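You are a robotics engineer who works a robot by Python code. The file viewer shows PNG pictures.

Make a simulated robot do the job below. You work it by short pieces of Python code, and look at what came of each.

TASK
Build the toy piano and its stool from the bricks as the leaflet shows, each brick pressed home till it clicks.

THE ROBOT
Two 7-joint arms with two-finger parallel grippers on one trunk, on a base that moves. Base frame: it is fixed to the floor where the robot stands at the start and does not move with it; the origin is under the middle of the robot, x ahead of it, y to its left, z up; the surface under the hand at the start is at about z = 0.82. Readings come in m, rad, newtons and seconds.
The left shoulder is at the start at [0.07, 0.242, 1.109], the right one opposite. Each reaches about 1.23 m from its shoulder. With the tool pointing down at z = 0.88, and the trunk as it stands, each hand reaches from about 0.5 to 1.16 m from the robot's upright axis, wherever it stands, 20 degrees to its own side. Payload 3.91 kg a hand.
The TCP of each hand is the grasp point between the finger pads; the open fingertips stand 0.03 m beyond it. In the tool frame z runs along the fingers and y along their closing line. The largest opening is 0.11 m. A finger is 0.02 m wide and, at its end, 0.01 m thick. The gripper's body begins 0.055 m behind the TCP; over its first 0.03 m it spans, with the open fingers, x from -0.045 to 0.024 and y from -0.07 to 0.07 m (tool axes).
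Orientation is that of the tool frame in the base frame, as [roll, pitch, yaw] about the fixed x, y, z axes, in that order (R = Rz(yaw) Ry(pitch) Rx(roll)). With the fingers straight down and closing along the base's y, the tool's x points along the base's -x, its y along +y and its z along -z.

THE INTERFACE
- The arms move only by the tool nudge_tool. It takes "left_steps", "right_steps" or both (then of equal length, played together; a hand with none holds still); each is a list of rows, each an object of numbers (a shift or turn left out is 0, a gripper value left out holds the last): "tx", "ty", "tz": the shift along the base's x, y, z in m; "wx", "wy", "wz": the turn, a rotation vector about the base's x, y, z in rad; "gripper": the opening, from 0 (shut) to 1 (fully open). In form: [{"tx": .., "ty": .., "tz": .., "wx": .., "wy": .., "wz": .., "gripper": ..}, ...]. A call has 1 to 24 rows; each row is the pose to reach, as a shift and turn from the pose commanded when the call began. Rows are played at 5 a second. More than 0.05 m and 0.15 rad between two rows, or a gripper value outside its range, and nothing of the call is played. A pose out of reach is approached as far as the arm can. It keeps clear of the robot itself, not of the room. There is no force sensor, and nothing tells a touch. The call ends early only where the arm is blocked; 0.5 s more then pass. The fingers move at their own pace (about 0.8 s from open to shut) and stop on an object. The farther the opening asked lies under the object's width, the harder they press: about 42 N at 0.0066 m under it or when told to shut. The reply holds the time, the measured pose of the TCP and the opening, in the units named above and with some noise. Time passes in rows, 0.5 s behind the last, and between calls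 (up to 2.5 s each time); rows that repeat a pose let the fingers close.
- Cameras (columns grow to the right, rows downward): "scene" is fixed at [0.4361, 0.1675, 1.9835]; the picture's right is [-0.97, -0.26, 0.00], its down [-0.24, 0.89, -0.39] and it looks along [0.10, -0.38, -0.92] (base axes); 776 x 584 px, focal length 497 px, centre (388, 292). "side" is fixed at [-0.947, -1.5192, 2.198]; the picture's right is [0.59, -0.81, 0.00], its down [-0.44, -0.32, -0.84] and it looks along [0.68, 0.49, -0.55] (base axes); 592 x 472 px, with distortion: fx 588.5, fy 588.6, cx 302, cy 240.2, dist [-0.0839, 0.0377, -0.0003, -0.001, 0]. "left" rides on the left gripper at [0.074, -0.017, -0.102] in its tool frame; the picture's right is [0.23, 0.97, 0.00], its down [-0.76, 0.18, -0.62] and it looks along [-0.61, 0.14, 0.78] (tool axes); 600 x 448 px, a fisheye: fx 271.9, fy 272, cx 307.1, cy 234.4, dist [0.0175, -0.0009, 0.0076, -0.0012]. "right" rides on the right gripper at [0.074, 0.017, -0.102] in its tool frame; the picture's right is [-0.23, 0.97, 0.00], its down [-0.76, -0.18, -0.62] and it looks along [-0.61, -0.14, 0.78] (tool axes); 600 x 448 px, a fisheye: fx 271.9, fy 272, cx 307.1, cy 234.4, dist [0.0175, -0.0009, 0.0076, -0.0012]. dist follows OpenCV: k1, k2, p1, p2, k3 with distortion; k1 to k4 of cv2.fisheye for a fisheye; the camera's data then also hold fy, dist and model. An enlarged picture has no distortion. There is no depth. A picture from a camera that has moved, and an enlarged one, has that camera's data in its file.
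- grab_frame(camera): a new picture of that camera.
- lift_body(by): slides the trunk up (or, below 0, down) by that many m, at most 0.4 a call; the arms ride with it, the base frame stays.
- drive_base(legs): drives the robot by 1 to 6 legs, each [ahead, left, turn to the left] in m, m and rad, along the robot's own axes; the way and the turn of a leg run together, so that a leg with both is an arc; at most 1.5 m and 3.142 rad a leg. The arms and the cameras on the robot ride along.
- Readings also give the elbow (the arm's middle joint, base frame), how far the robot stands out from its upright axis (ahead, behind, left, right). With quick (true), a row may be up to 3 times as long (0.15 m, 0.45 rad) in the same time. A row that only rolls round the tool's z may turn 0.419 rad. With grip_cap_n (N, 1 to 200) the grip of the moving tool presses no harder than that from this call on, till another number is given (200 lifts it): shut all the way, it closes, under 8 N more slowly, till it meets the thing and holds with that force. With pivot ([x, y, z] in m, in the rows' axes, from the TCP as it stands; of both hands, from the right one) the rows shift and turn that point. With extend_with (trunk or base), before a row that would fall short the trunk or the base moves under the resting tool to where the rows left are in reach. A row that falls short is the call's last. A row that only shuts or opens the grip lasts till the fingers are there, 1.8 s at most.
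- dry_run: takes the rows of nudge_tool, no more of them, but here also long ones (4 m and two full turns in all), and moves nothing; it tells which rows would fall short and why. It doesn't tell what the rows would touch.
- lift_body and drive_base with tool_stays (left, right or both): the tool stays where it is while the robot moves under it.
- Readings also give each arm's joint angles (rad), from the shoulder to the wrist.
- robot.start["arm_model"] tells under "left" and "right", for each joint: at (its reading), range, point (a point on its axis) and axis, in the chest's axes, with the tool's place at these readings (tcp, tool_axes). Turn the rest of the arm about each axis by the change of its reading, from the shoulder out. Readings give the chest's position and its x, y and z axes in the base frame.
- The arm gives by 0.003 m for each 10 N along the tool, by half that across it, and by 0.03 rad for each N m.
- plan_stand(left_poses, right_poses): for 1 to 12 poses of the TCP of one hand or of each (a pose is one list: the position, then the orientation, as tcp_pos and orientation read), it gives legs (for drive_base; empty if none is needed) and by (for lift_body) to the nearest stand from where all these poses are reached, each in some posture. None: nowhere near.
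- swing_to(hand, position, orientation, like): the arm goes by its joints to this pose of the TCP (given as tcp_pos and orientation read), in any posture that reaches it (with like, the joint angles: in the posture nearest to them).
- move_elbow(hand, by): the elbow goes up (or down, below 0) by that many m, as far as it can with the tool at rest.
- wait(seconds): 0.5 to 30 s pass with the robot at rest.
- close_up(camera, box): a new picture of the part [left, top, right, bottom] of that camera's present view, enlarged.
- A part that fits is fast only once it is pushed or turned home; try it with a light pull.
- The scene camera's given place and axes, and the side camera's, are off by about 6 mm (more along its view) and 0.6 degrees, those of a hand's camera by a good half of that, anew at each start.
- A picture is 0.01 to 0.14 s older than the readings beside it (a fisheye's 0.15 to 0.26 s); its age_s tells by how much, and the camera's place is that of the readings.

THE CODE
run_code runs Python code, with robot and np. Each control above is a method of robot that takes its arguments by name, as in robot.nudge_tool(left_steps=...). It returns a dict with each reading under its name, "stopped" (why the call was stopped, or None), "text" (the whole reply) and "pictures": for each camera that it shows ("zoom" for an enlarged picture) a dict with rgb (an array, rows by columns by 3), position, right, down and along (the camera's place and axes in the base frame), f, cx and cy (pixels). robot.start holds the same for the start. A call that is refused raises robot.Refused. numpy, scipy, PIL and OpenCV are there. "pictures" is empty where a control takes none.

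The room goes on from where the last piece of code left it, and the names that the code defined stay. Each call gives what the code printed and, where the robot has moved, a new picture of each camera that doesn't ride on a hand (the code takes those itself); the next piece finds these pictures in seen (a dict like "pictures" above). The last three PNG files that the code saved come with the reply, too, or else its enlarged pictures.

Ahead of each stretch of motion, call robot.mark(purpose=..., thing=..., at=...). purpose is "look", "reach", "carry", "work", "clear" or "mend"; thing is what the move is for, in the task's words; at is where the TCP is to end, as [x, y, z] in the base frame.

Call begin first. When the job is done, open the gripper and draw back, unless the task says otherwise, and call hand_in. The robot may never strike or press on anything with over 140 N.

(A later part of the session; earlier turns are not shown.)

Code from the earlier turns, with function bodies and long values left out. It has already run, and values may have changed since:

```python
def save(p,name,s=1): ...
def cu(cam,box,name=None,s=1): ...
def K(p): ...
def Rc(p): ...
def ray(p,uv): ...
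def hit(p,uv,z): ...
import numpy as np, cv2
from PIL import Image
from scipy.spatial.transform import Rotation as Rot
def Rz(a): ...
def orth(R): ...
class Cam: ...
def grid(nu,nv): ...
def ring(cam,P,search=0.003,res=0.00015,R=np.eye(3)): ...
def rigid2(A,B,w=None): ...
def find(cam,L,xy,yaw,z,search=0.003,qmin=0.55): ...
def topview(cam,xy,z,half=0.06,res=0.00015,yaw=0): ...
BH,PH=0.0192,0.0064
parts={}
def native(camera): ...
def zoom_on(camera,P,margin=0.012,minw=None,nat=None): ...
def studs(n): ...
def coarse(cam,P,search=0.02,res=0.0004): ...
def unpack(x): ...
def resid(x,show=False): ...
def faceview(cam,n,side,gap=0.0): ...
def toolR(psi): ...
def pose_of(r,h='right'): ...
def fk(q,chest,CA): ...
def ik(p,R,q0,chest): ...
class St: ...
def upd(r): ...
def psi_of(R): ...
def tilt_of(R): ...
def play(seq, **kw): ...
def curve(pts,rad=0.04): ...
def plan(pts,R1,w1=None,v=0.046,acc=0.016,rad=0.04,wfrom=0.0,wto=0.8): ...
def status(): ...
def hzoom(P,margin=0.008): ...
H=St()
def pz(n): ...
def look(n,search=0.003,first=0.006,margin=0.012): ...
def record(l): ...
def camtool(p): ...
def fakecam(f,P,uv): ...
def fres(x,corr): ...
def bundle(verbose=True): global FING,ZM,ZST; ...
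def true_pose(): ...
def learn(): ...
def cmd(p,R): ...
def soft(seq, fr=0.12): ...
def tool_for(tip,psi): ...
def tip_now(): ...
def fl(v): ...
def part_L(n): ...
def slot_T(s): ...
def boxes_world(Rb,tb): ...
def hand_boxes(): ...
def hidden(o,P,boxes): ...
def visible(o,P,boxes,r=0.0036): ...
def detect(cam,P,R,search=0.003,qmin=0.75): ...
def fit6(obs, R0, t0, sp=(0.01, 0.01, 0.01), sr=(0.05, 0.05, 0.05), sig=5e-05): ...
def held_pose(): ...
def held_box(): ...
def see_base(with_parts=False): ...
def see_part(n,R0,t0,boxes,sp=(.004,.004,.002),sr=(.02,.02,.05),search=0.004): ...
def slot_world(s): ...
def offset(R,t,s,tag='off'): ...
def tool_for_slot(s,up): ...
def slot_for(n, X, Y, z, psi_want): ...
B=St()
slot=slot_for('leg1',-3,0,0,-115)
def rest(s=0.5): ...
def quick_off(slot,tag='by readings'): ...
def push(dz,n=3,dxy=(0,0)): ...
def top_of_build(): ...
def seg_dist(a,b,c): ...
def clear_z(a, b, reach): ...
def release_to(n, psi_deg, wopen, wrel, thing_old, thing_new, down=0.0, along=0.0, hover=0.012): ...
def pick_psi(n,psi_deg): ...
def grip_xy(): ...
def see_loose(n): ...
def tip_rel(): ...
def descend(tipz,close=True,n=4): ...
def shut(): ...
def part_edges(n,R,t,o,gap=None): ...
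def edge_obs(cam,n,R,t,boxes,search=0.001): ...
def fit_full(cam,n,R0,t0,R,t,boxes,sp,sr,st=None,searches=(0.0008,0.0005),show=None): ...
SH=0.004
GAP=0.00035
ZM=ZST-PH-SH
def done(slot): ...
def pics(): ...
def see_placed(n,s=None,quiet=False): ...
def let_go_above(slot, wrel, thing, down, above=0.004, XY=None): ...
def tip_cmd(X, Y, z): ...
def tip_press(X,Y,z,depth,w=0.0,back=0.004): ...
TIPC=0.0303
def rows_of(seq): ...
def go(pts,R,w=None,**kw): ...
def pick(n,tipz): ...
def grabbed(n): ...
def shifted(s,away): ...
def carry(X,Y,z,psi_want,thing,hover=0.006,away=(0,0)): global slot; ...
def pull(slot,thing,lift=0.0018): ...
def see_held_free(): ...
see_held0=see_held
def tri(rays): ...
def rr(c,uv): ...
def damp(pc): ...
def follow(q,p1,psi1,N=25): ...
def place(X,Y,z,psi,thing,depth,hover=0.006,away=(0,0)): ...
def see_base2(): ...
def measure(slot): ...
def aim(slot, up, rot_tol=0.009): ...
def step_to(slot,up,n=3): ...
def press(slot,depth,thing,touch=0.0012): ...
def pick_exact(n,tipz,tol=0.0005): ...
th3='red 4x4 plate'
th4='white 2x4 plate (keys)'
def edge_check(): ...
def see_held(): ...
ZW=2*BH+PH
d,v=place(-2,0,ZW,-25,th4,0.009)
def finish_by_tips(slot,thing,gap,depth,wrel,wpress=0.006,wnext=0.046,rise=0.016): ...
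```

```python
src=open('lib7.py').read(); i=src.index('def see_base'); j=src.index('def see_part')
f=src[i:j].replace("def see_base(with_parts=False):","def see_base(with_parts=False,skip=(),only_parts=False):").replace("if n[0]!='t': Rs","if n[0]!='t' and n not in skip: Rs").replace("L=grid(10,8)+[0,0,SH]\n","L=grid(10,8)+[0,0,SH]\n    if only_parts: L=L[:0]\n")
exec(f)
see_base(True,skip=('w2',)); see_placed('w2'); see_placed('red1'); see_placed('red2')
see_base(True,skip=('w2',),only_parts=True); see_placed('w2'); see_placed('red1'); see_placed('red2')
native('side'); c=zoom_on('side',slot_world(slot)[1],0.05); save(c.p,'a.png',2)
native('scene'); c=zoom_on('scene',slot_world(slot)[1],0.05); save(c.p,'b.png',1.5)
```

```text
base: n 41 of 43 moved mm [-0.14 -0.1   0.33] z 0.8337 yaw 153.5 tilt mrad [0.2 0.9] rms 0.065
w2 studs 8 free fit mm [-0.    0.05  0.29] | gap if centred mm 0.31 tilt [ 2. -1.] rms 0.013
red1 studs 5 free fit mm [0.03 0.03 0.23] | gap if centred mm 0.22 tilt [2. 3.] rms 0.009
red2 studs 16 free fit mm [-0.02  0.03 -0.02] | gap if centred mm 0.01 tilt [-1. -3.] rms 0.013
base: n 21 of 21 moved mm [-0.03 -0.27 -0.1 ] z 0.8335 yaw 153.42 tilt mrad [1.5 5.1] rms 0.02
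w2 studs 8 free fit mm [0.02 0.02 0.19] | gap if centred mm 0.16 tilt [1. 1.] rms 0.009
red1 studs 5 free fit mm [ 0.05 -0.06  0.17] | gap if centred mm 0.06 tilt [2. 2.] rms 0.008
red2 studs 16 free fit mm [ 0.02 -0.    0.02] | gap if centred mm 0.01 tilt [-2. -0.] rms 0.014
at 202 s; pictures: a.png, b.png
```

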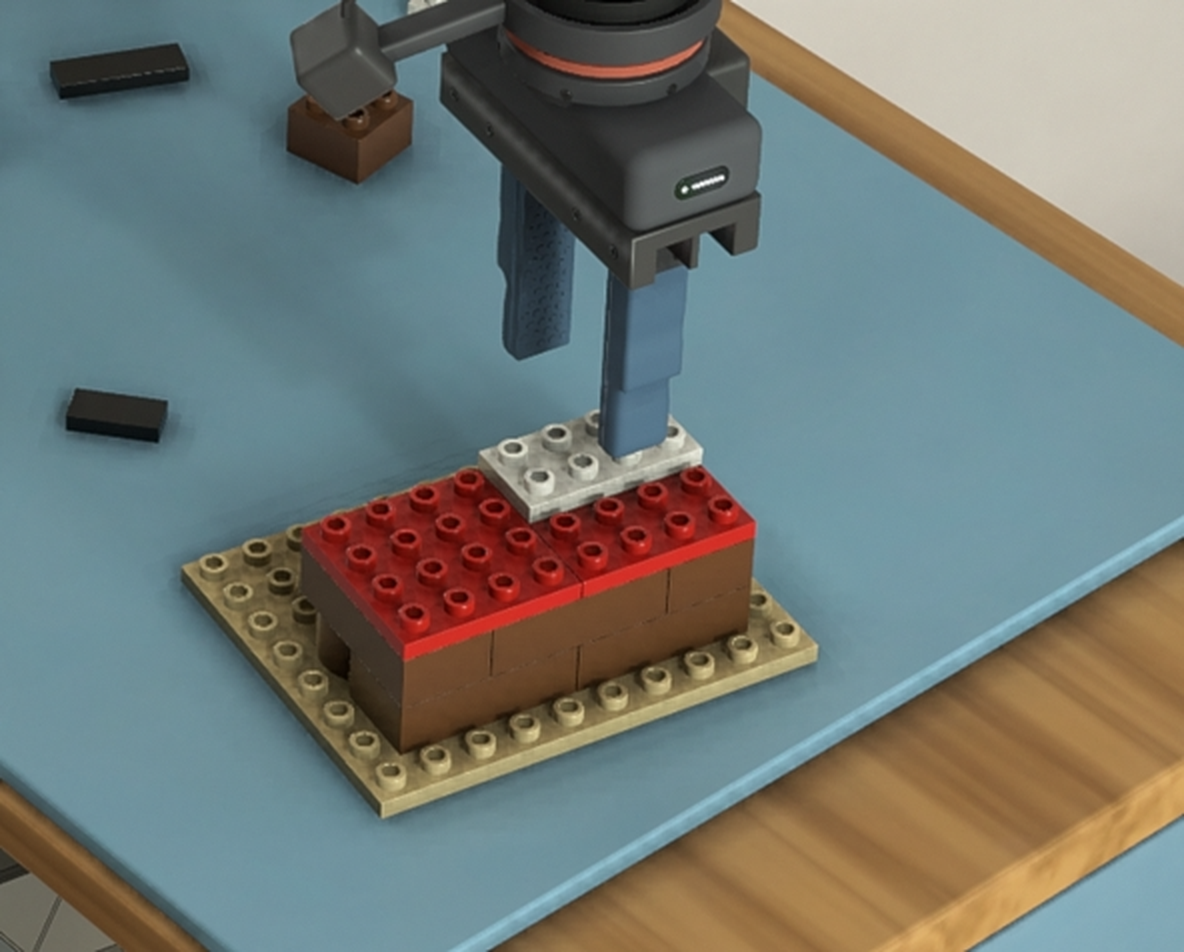

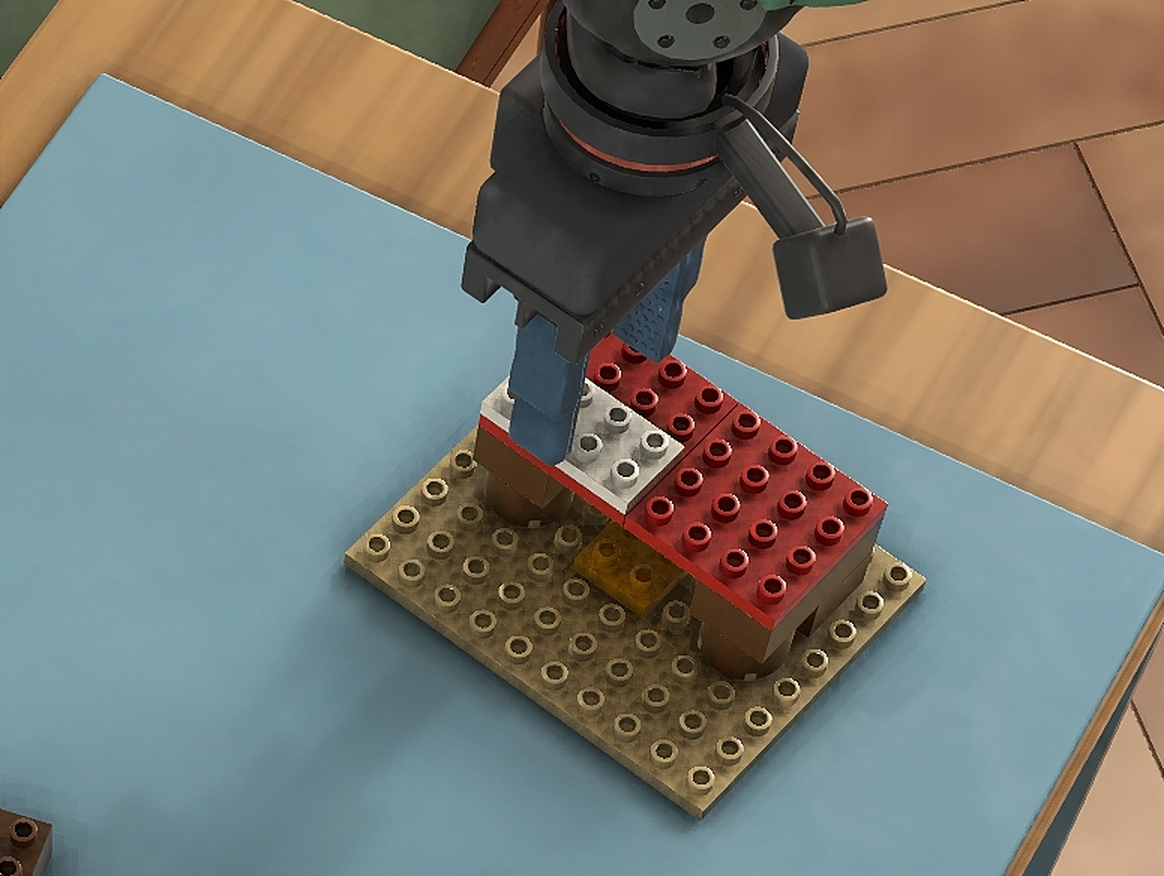

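```python
see_base(True); B.t[2]=ZM+PH; B.R=Rz(np.arctan2(B.R[1,0],B.R[0,0]))
release_to('w1',-86,0.046,None,None,th4); pick_exact('w1',0.0038); assert 0.029<H.w<0.032 and 0.032<H.ht[2]<0.0348
d,v=place(2,0,ZW,-25,th4,0.009,hover=PH+0.005,away=(0.0012,0)); see_placed('w1',slot); pics()
```

```text
base: n 52 of 53 moved mm [0.03 0.32 0.27] z 0.8338 yaw 153.48 tilt mrad [0.3 0.1] rms 0.062
t 205.5 tcp [ 0.7287 -0.5219  0.8808] err mm [-4.9  0.2  3. ] psi -85.98 rot err mrad [ 0.3 -0.1  4.6] w 0.0461 q [ 0.63  1.08 -0.72  1.72 -1.96  1.6  -1.18]
loose w1 n 8 rms 0.040 sd [0.03 0.09 0.15 1.7  1.77 0.73] d [-1.22  2.4   0.95] dyaw -0.06
tip from the grip point: tool x,y [-1.16 -0.84] over the mat 22.22 yaw err mrad 6.8 tilt [5.5 6. ]
loose w1 n 8 rms 0.041 sd [0.03 0.09 0.14 1.63 1.73 0.72] d [ 1.21 -1.2   0.09] dyaw 0.01
tip from the grip point: tool x,y [-0.44  0.89] over the mat 3.21 yaw err mrad -1.3 tilt [-3.1  5.6]
held: n 8 rms 0.048 sd [0.04 0.12 0.18 2.74 3.13 0.76] in tool mm [ 0.9  -0.36 33.01] tilt [ 4. -4.]
opening 0.0308
slot (2, 0, 0.0448, 0.0)
base: n 24 of 24 moved mm [0.43 0.08 0.68] z 0.835 yaw 153.55 tilt mrad [-0.9 -0.5] rms 0.049
held: n 8 rms 0.033 sd [0.08 0.08 0.15 2.85 2.49 0.69] in tool mm [ 0.88 -0.37 33.02] tilt [ 2. -3.]
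off (plate frame) mm [ 0.3  -0.39 17.1 ] mrad [ 4.2  3.4 -5.3]
base: n 23 of 23 moved mm [ 0.71  0.94 -0.49] z 0.8345 yaw 153.53 tilt mrad [ 0.7 -2. ] rms 0.042
held: n 8 rms 0.036 sd [0.08 0.08 0.16 2.89 2.51 0.7 ] in tool mm [ 0.84 -0.39 33.13] tilt [ 3. -3.]
off (plate frame) mm [ 0.83 -0.58  6.04] mrad [ 4.   3.8 -5. ]
base: n 23 of 23 moved mm [-1.96 -1.36  0.05] z 0.8346 yaw 153.24 tilt mrad [ 1. -2.] rms 0.037
held: n 8 rms 0.026 sd [0.08 0.07 0.15 2.68 2.41 0.67] in tool mm [ 0.83 -0.42 33.18] tilt [ 2. -3.]
off (plate frame) mm [-0.15  0.08  2.99] mrad [ 3.5  4.3 -1.3]
base: n 24 of 24 moved mm [0.13 2.87 0.41] z 0.835 yaw 153.32 tilt mrad [-0.  -2.2] rms 0.043
held: n 8 rms 0.023 sd [0.08 0.07 0.15 2.69 2.34 0.67] in tool mm [ 0.85 -0.37 33.12] tilt [ 2. -5.]
off (plate frame) mm [-0.19  0.05  0.66] mrad [11.3  4.2 -1.6]
t 216.5 tcp [ 0.4216 -0.6816  0.9146] err mm [-1.1  0.6 12.7] psi -26.96 rot err mrad [-11.4   1.5  -4.5] w 0.0308 q [ 0.32  1.9  -0.98  2.1  -1.62  0.87 -2.33]
w1 studs 8 free fit mm [-0.17 -0.02  0.78] | gap if centred mm 1.0 tilt [  1. -12.] rms 0.033
at 216 s; pictures: scene, side, a.png, b.png
```

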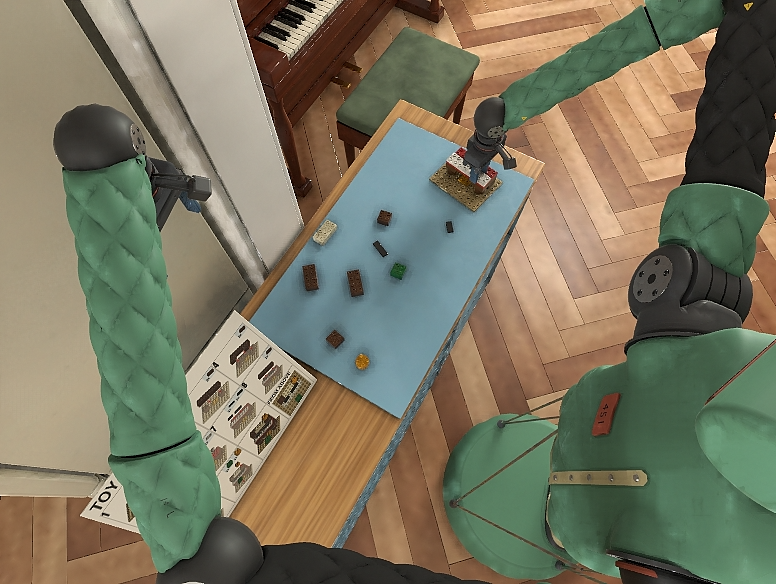

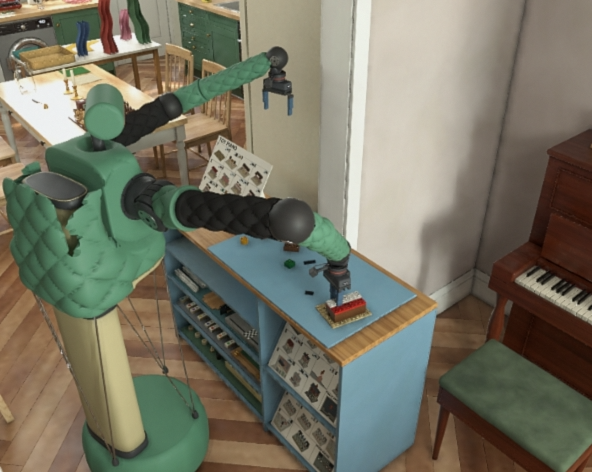

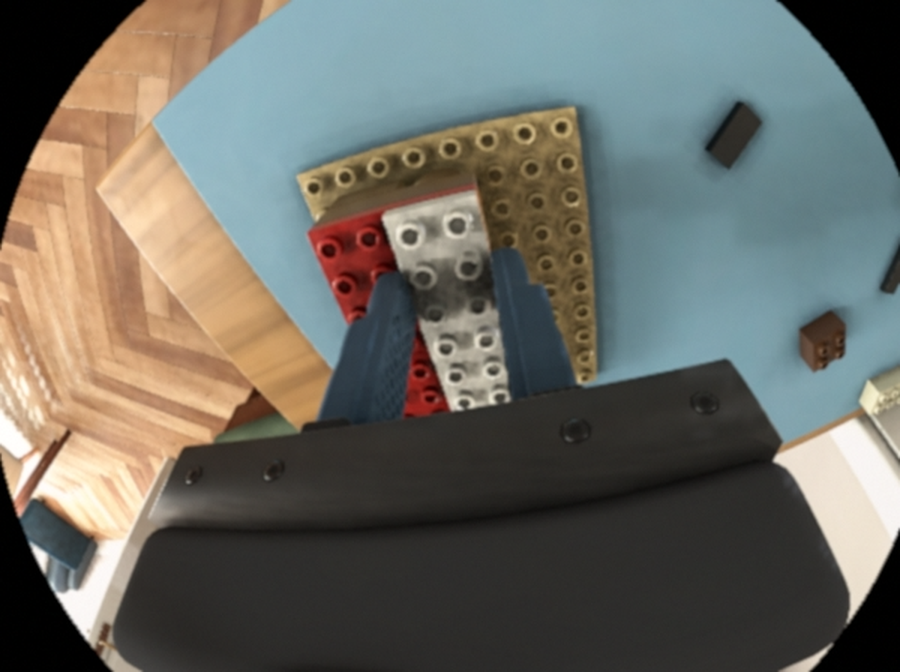

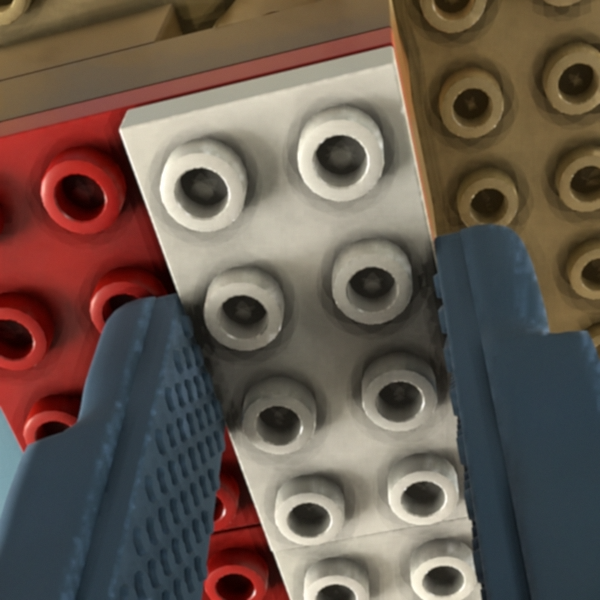

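```python
def finish_by_tips(slot,thing,gap,depth,wrel,wpress=0.006,wnext=0.046,rise=0.016):
    n=H.held; q=parts[n]; top=q['h']+(0 if n[0]=='t' else SH); h=H.home.copy(); R=H.cR
    zt=h[2]+top-(H.ht[2]-TIPC); at=lambda z: np.r_[h[:2],z]; zf=h[2]+gap+0.001
    robot.mark(purpose='work',thing=thing+': press home with the fingertips',at=fl(true_pose()[0]+[0,0,top-gap-(H.ht[2]-TIPC)]))
    seq=[(at(H.cp[2]+(zf-H.cp[2])*f),R,0.0) for f in(.55,.92,1)]+[(at(zf),R,wrel),(at((zf+zt)/2+0.003),R,wrel),(at(zt+gap+0.004),R,wrel),(at(zt+gap+0.004),R,wpress)]
    seq+=[(at(z),R,wpress) for z in np.linspace(zt+gap,zt-depth,int(depth/0.0035)+2)]; seq.append(seq[-1])
    play(seq); done(slot); H.held=None
    robot.mark(purpose='clear',thing=thing,at=fl(true_pose()[0]+[0,0,rise]))
    play([(at(zt-depth*.4),R,wpress),(at(zt+0.004),R,wpress),(at(zt+rise*.8),R,wnext),(at(zt+rise),R,wnext)]); rest(); see_base(True,skip=(n,)); return see_placed(n)
finish_by_tips(slot,th4,0.0008,0.015,0.037,wnext=0.032); pics(); see_placed('red2'); see_placed('w2')
```

```text
base: n 28 of 30 moved mm [ 1.13 -2.6   0.06] z 0.8344 yaw 153.24 tilt mrad [1.5 0.4] rms 0.063
w1 studs 8 free fit mm [-0.14 -0.   -0.04] | gap if centred mm 0.18 tilt [-2. -8.] rms 0.019
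red2 studs 4 free fit mm [-0.13 -0.07 -0.06] | gap if centred mm -0.18 tilt [-7. -6.] rms 0.02
w2 studs 4 free fit mm [0.02 0.04 0.11] | gap if centred mm 0.11 tilt [1. 1.] rms 0.008
at 223 s; pictures: scene, side, a.png, b.png
```

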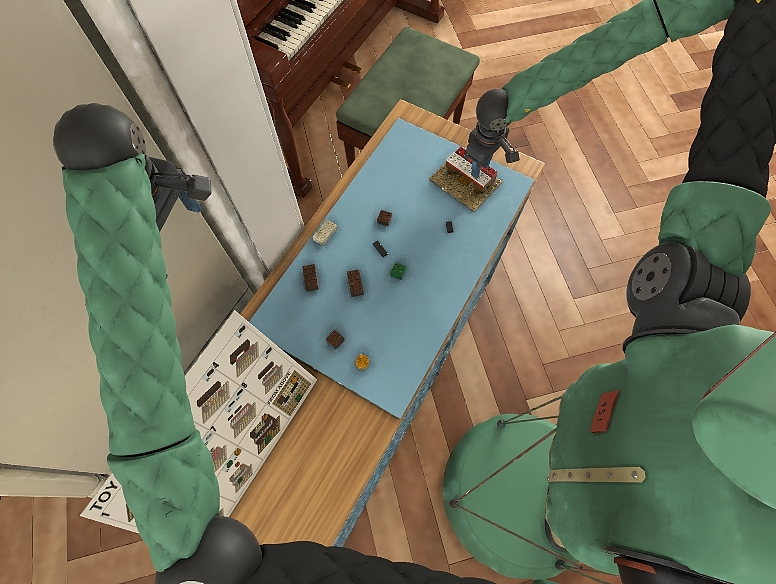

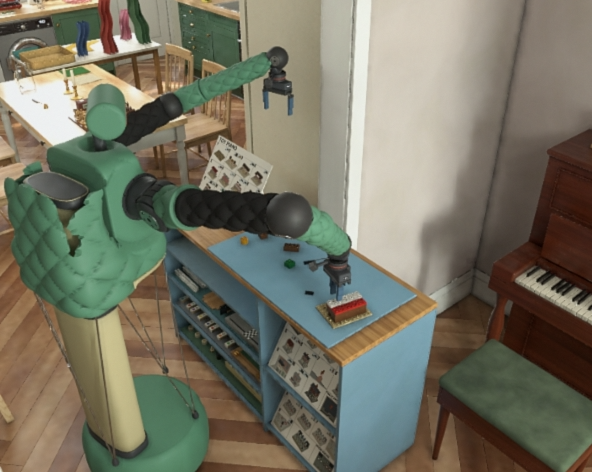

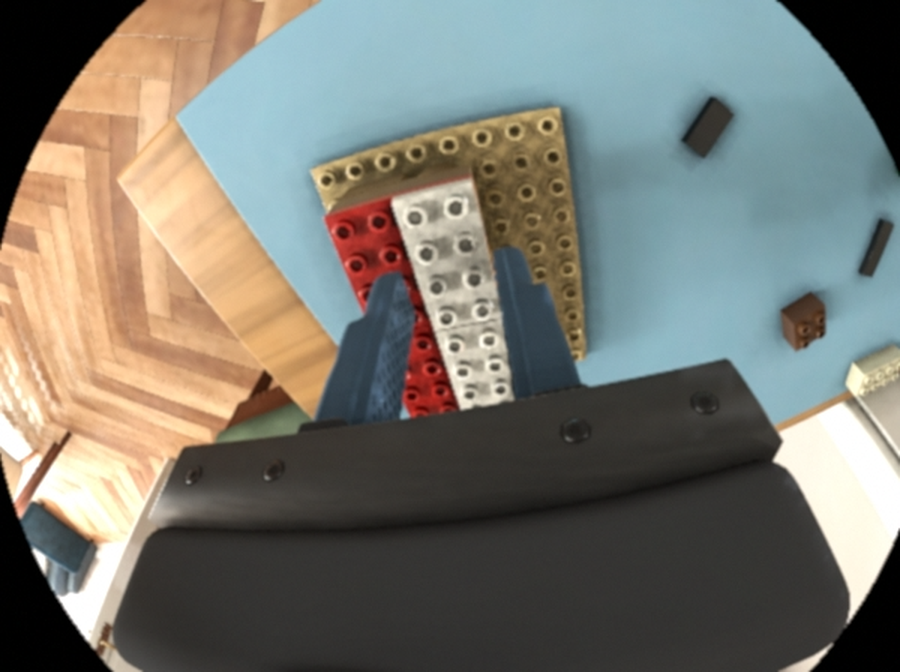

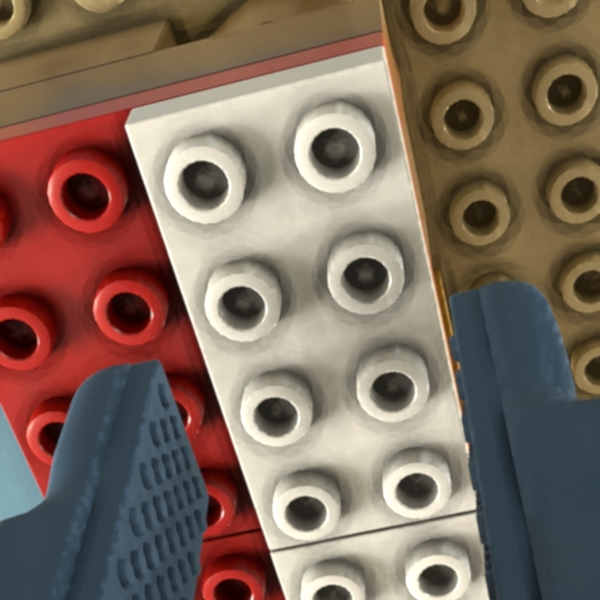

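```python
def corners(n,R,t):
    q=parts[n]; return t+np.array([[a*(q['nu']*.008-GAP),b*(q['nv']*.008-GAP),z] for a in(-1,1) for b in(-1,1) for z in(0,q['h'])])@R.T
def see_tile(n):
    q=parts[n]; R0=Rz(q['yaw']); t0=np.r_[q['xy'],q.get('z',ZM)]; cam=hzoom(corners(n,R0,t0),0.007); see_part.cam=cam
    # coarse: slide the silhouette over the picture's darkness
    m=np.zeros(cam.rgb.shape[:2],np.float32); cv2.fillConvexPoly(m,cv2.convexHull(cam.proj(corners(n,R0,t0)).astype(np.int32)),1)
    rim=cv2.dilate(m,np.ones((21,21)))-m; T=rim/rim.sum()-m/m.sum(); s=int(0.004*cam.f/np.linalg.norm(t0-cam.t))
    blue=np.log(cam.rgb[...,2].astype(np.float32)+15); sc=cv2.matchTemplate(np.pad(blue,s,mode='edge'),T.astype(np.float32),cv2.TM_CCORR); j,i=np.unravel_index(np.argmax(sc),sc.shape)
    c=t0+[0,0,PH/2]; t1=t0+cam.hit(cam.proj(c)+[i-s,j-s],c[2])[0]-c
    R,t=fit_full(cam,n,R0,t1,R0,t1,hand_boxes(),(.003,.003,.002),(.001,.001,.05),searches=(0.001,0.0006,0.0004))
    dy=(np.arctan2(R[1,0],R[0,0])-q['yaw']+np.pi)%(2*np.pi)-np.pi
    print('tile',n,fit_full.info,'d',((t-np.r_[q['xy'],ZM])*1e3).round(2),'dyaw',np.degrees(dy).round(2)); q['xy']=t[:2].copy(); q['yaw']+=dy; q['z']=t[2]
see_base(True); B.t[2]=ZM+PH; B.R=Rz(np.arctan2(B.R[1,0],B.R[0,0])); th5='black tile (black keys)'
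release_to('t2',-67,0.032,None,None,th5,hover=0.008); see_tile('t2'); tip_rel(); Image.fromarray(fit_full.im).resize((1000,1000)).save('a.png')
```

```text
base: n 36 of 38 moved mm [-0.06 -0.03 -0.08] z 0.8343 yaw 153.17 tilt mrad [3.6 0.3] rms 0.055
t 225.9 tcp [ 0.4617 -0.5423  0.8773] err mm [-1.7 -0.3  3.2] psi -66.44 rot err mrad [-2.6  5.4  0.9] w 0.0321 q [ 0.26  1.66 -0.81  2.22 -1.86  1.09 -1.3 ]
tile t2 edges {1: (10, -0.03), 2: (20, -0.0), 3: (10, -0.01), 5: (10, 0.03)} sd [0.05 0.14 0.3  0.99 1.   4.54] d [-1.22  0.68  0.07] dyaw 0.13
tip from the grip point: tool x,y [-2.68 -0.95] over the mat 18.35 yaw err mrad 5.8 tilt [-2.1  2.7]
at 226 s; pictures: scene, side, a.png
```

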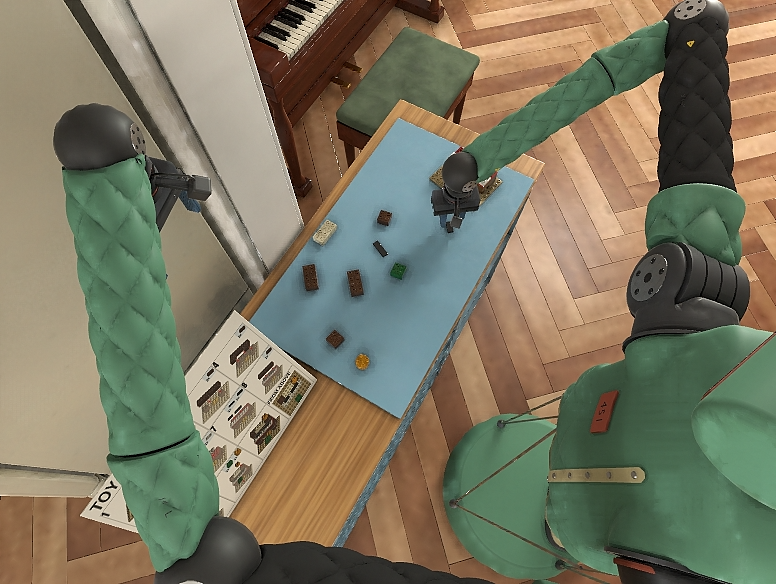

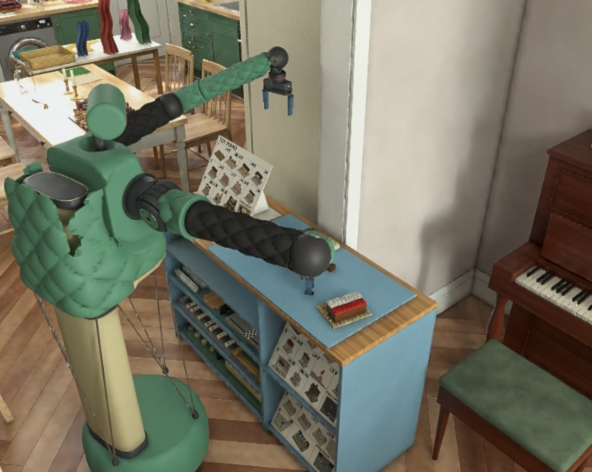

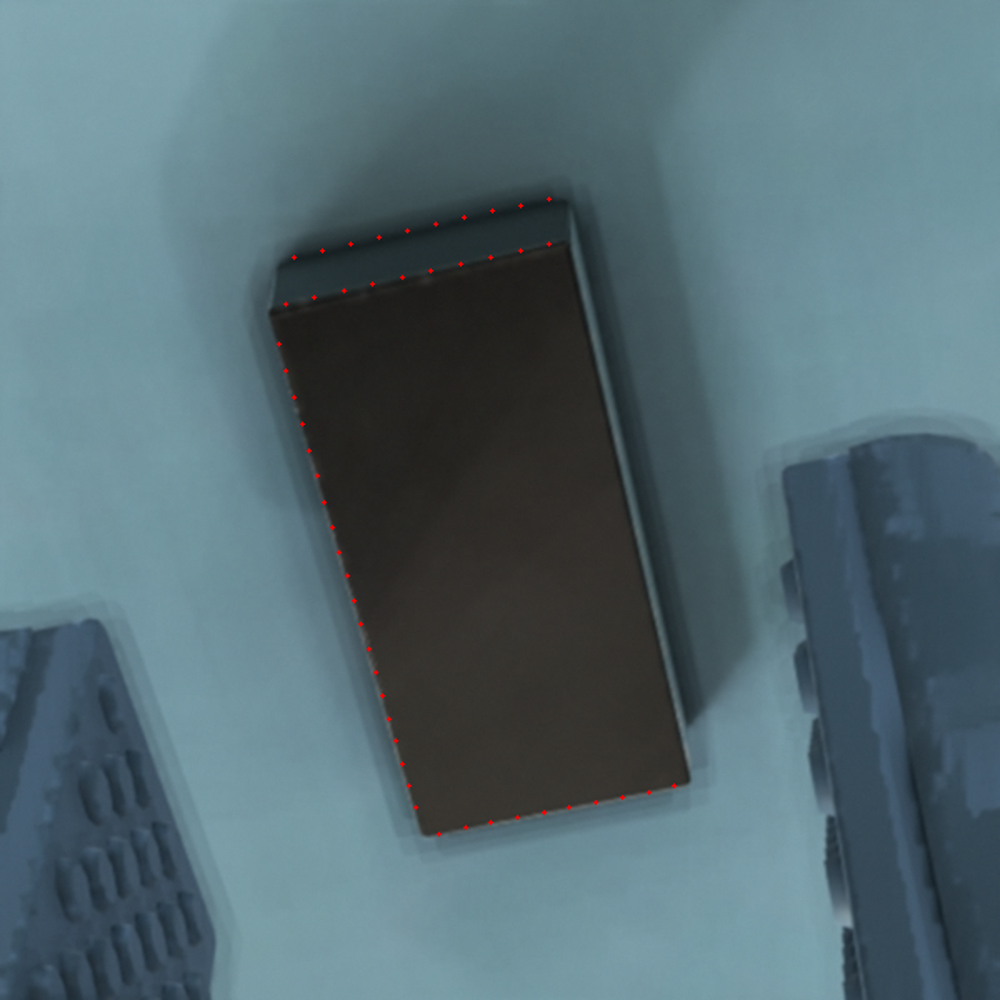

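```python
pick_exact('t2',0.0036); Image.fromarray(fit_full.im).resize((1000,1000)).save('a.png')
```

```text
tile t2 edges {1: (10, -0.04), 2: (20, -0.0), 3: (10, -0.01), 5: (10, 0.04)} sd [0.05 0.14 0.3  0.99 1.   4.55] d [0.01 0.06 0.24] dyaw -0.0
tip from the grip point: tool x,y [-2.73 -0.98] over the mat 18.18 yaw err mrad 5.8 tilt [-2.1  2.7]
tile t2 edges {1: (10, 0.0), 2: (20, 0.0), 3: (10, -0.0), 5: (10, 0.02)} sd [0.06 0.16 0.29 0.99 1.   5.17] d [ 1.4  -0.05  1.53] dyaw 0.52
tip from the grip point: tool x,y [ 1.01 -0.69] over the mat 4.42 yaw err mrad -11.0 tilt [ 1.4 -4.8]
held: edges {1: (10, -0.0), 2: (2, 0.0), 3: (5, -0.01), 5: (10, -0.0)} sd [0.13 0.26 0.43 6.3  7.67 8.74] in tool mm [ 0.34 -0.25 33.25] tilt [-1.  4.]
opening 0.0148
at 229 s; pictures: scene, side, a.png
```

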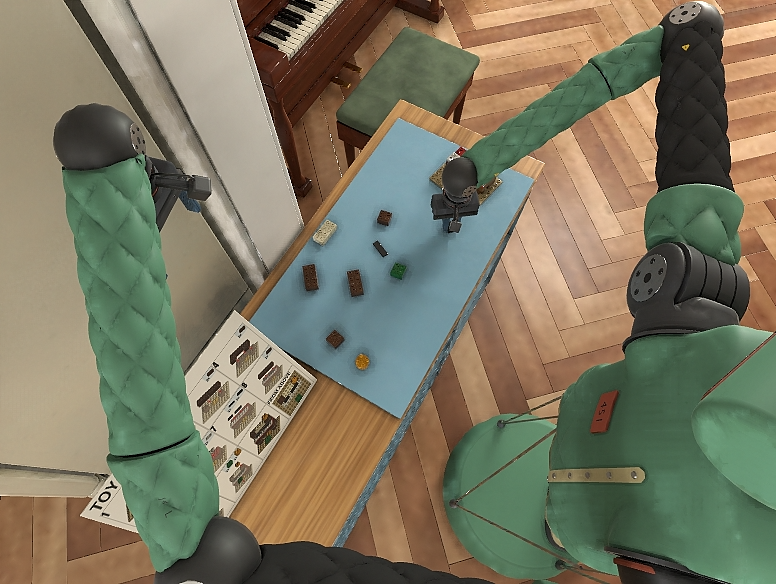

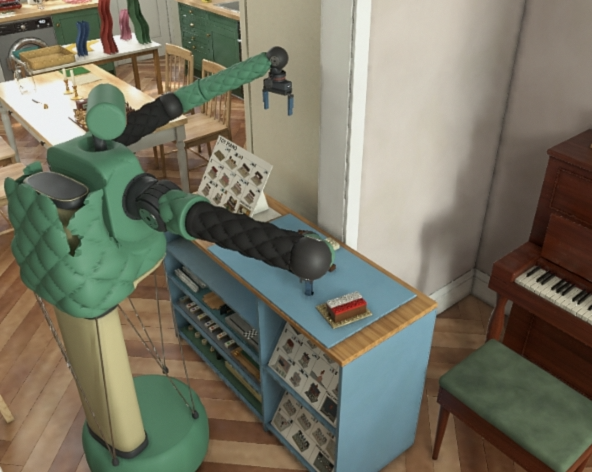

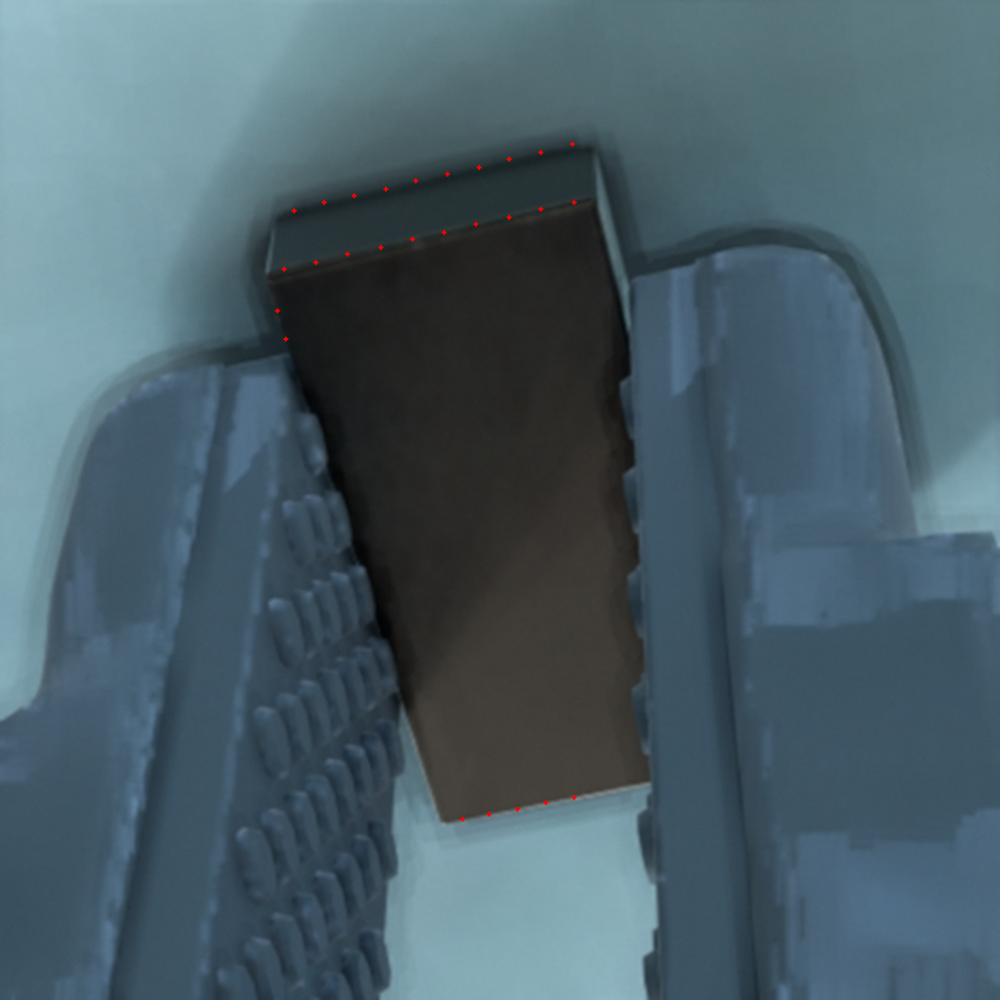

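```python
def snap_tile():
    a=np.arctan2(H.hR[1,0],H.hR[0,0]); b=np.round(a/(np.pi/2))*np.pi/2; print('yaw in hand mrad',round((a-b)*1e3,1)); H.hR=Rz(b-a)@H.hR; H.hR0=H.hR.copy(); H.ht[1]=-0.00033
def see_held_tile():
    n=H.held; _,t0=held_pose(); p,Rt=true_pose(); R0=Rt@H.hR0
    cam=hzoom(corners(n,R0,t0),0.006); see_part.cam=cam; sz=0.002 if H.first else 0.0004; H.first=False
    R,t=fit_full(cam,n,R0,t0,Rt@H.hR,t0,hand_boxes(),(.001,.001,sz),(.008,.008,.03 if sz>.001 else .004),searches=(0.0013 if sz>.001 else 0.0007,0.0006,0.0004)); see_part.info=fit_full.info
    H.hR,H.ht=Rt.T@R,Rt.T@(t-p); print('held:',see_part.info,'in tool mm',(H.ht*1e3).round(2),'tilt',(H.hR[:2,2]*1e3).round(0)); return R,t
def see_held():
    if H.held[0]=='t': return see_held_tile()
    R,t=see_held0()
    if float(see_part.info.split()[3])>0.055: R,t=see_held_free()
    return R,t
snap_tile(); ZT=2*BH+2*PH
d,v=carry(-2,0.5,ZT,-25,th5); Image.fromarray(fit_full.im).resize((1000,1000)).save('b.png'); save(H.nat,'a.png',1.5)
```

```text
yaw in hand mrad -6.0
slot (-2, 0.5, 0.051199999999999996, 3.141592653589793)
base: n 48 of 49 moved mm [0.54 0.23 0.7 ] z 0.8351 yaw 153.32 tilt mrad [-0.8  1.4] rms 0.065
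held: edges {1: (10, 0.07), 2: (2, -0.02), 3: (6, -0.05), 5: (10, -0.12)} sd [0.13 0.17 0.31 7.11 6.08 3.74] in tool mm [ 0.06 -0.4  33.49] tilt [6. 4.]
off (plate frame) mm [-0.73 -0.98  8.97] mrad [-1.2  7.1 -4.5]
at 232 s; pictures: scene, side, b.png, a.png
```

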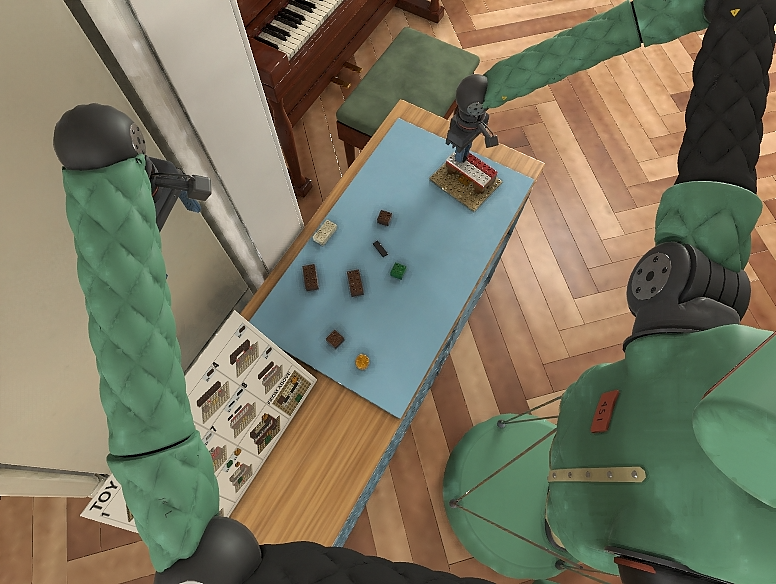

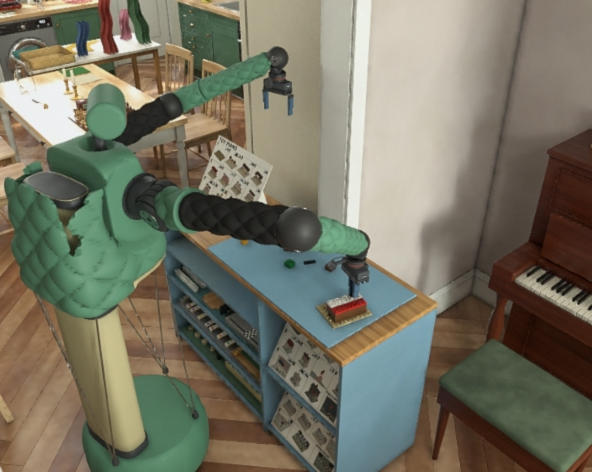

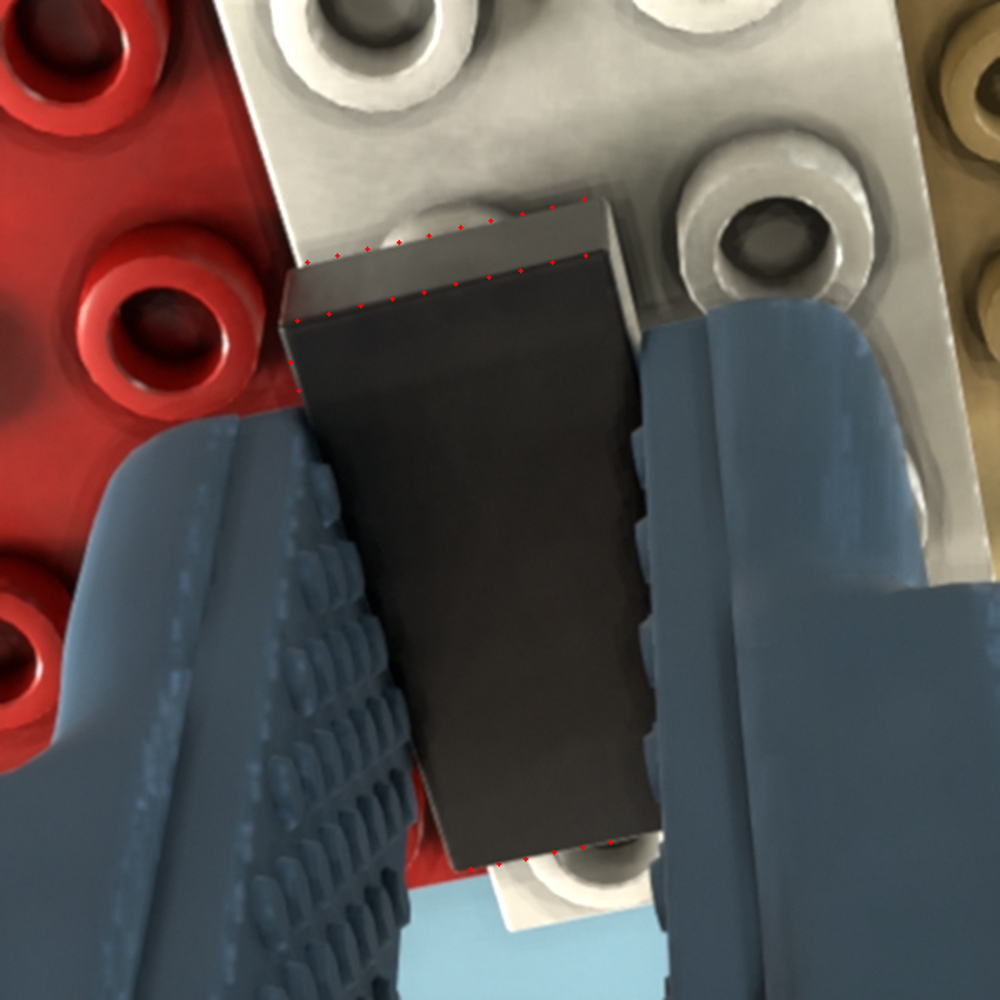

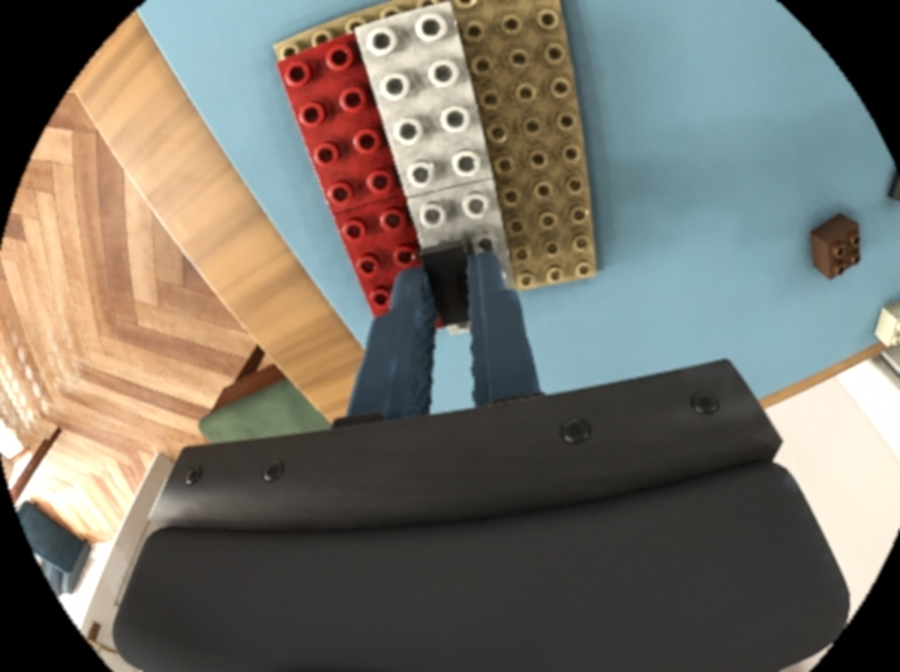

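```python
d,v=press(slot,0.003,th5); Image.fromarray(fit_full.im).resize((1000,1000)).save('b.png')
```

```text
base: n 47 of 47 moved mm [-0.18 -1.09  0.49] z 0.8355 yaw 153.37 tilt mrad [0.9 1. ] rms 0.065
held: edges {1: (10, 0.07), 2: (2, 0.0), 3: (6, -0.05), 5: (6, -0.09)} sd [0.13 0.16 0.31 7.01 6.06 3.67] in tool mm [-0.04 -0.57 33.66] tilt [8. 4.]
off (plate frame) mm [-0.07  0.3   2.63] mrad [-0.2  9.6 -4.6]
base: n 46 of 46 moved mm [ 0.68 -0.44 -0.9 ] z 0.8346 yaw 153.31 tilt mrad [-0.9  0.3] rms 0.066
held: edges {1: (10, -0.03), 2: (2, -0.0), 3: (6, 0.03), 5: (10, 0.09)} sd [0.13 0.16 0.31 6.97 5.89 3.7 ] in tool mm [ 0.35 -0.46 33.22] tilt [1. 8.]
off (plate frame) mm [0.32 0.17 1.08] mrad [ 0.8  3.1 -3.2]
t 233.9 tcp [ 0.4744 -0.7189  0.9202] err mm [-2.2 -0.   5.8] psi -27.02 rot err mrad [ 0.4 -1.6 -4.9] w 0.0148 q [ 0.31  1.83 -0.89  1.97 -1.54  0.95 -2.44]
at 234 s; pictures: scene, side, b.png
```

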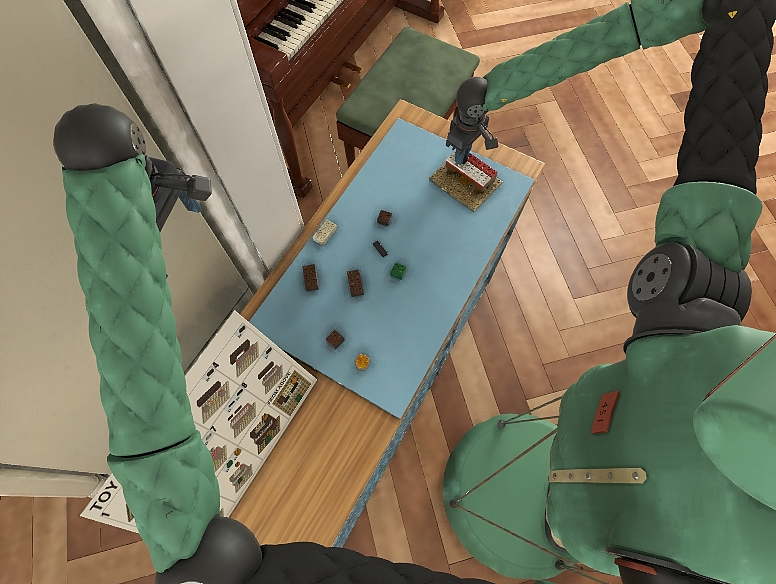

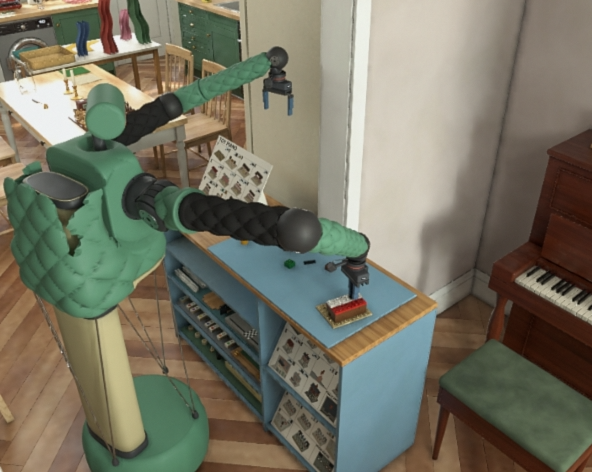

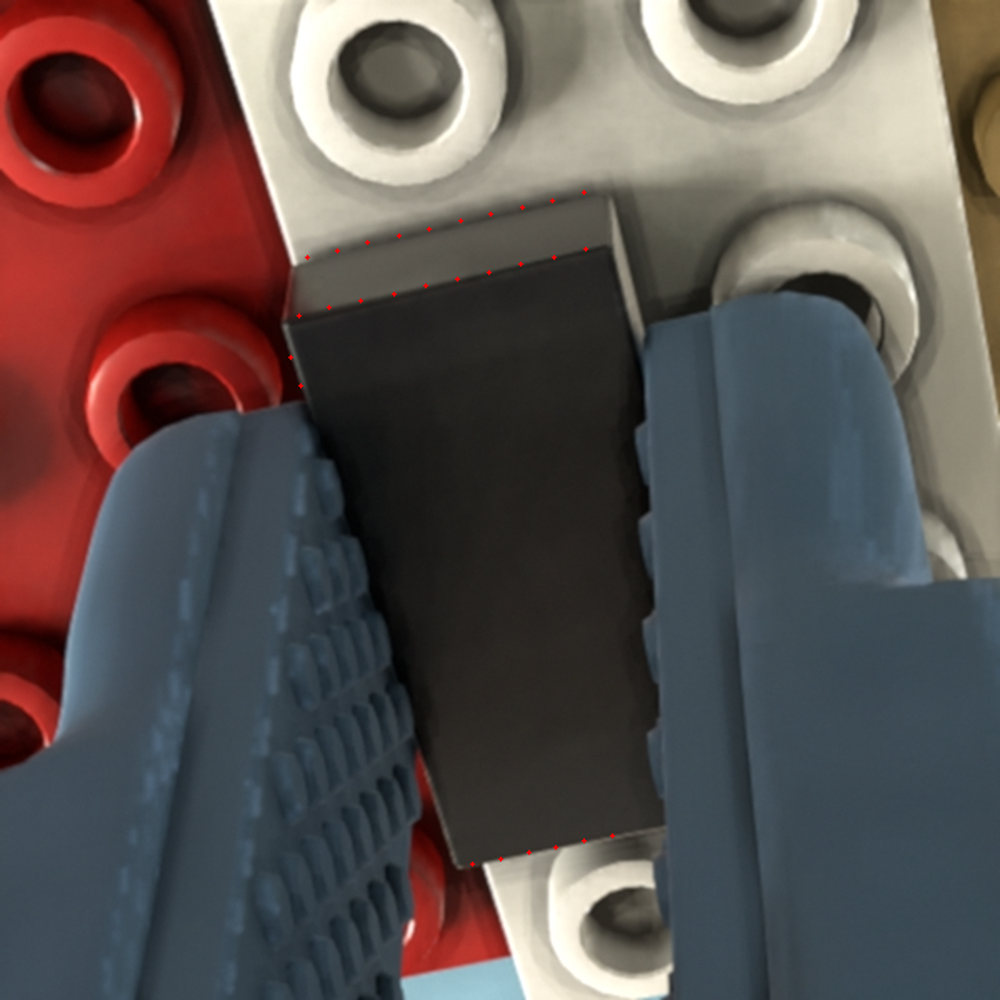

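```python
finish_by_tips(slot,th5,0.001,0.007,0.021,wpress=0.0,wnext=0.032); Image.fromarray(fit_full.im).resize((1000,1000)).save('b.png'); save(H.nat,'a.png',1.5)
```

```text
base: n 51 of 51 moved mm [ 0.09 -0.02  0.44] z 0.8348 yaw 153.26 tilt mrad [-0.4 -1.1] rms 0.068
edges {1: (10, 0.0), 2: (20, 0.02), 3: (10, 0.01)} sd [0.14 0.14 0.33 8.09 6.43 3.61]
t2 placed (plate frame) mm [0.11 0.21 0.02] mrad [-1.1  6.  -1.1]
at 239 s; pictures: scene, side, b.png, a.png
```

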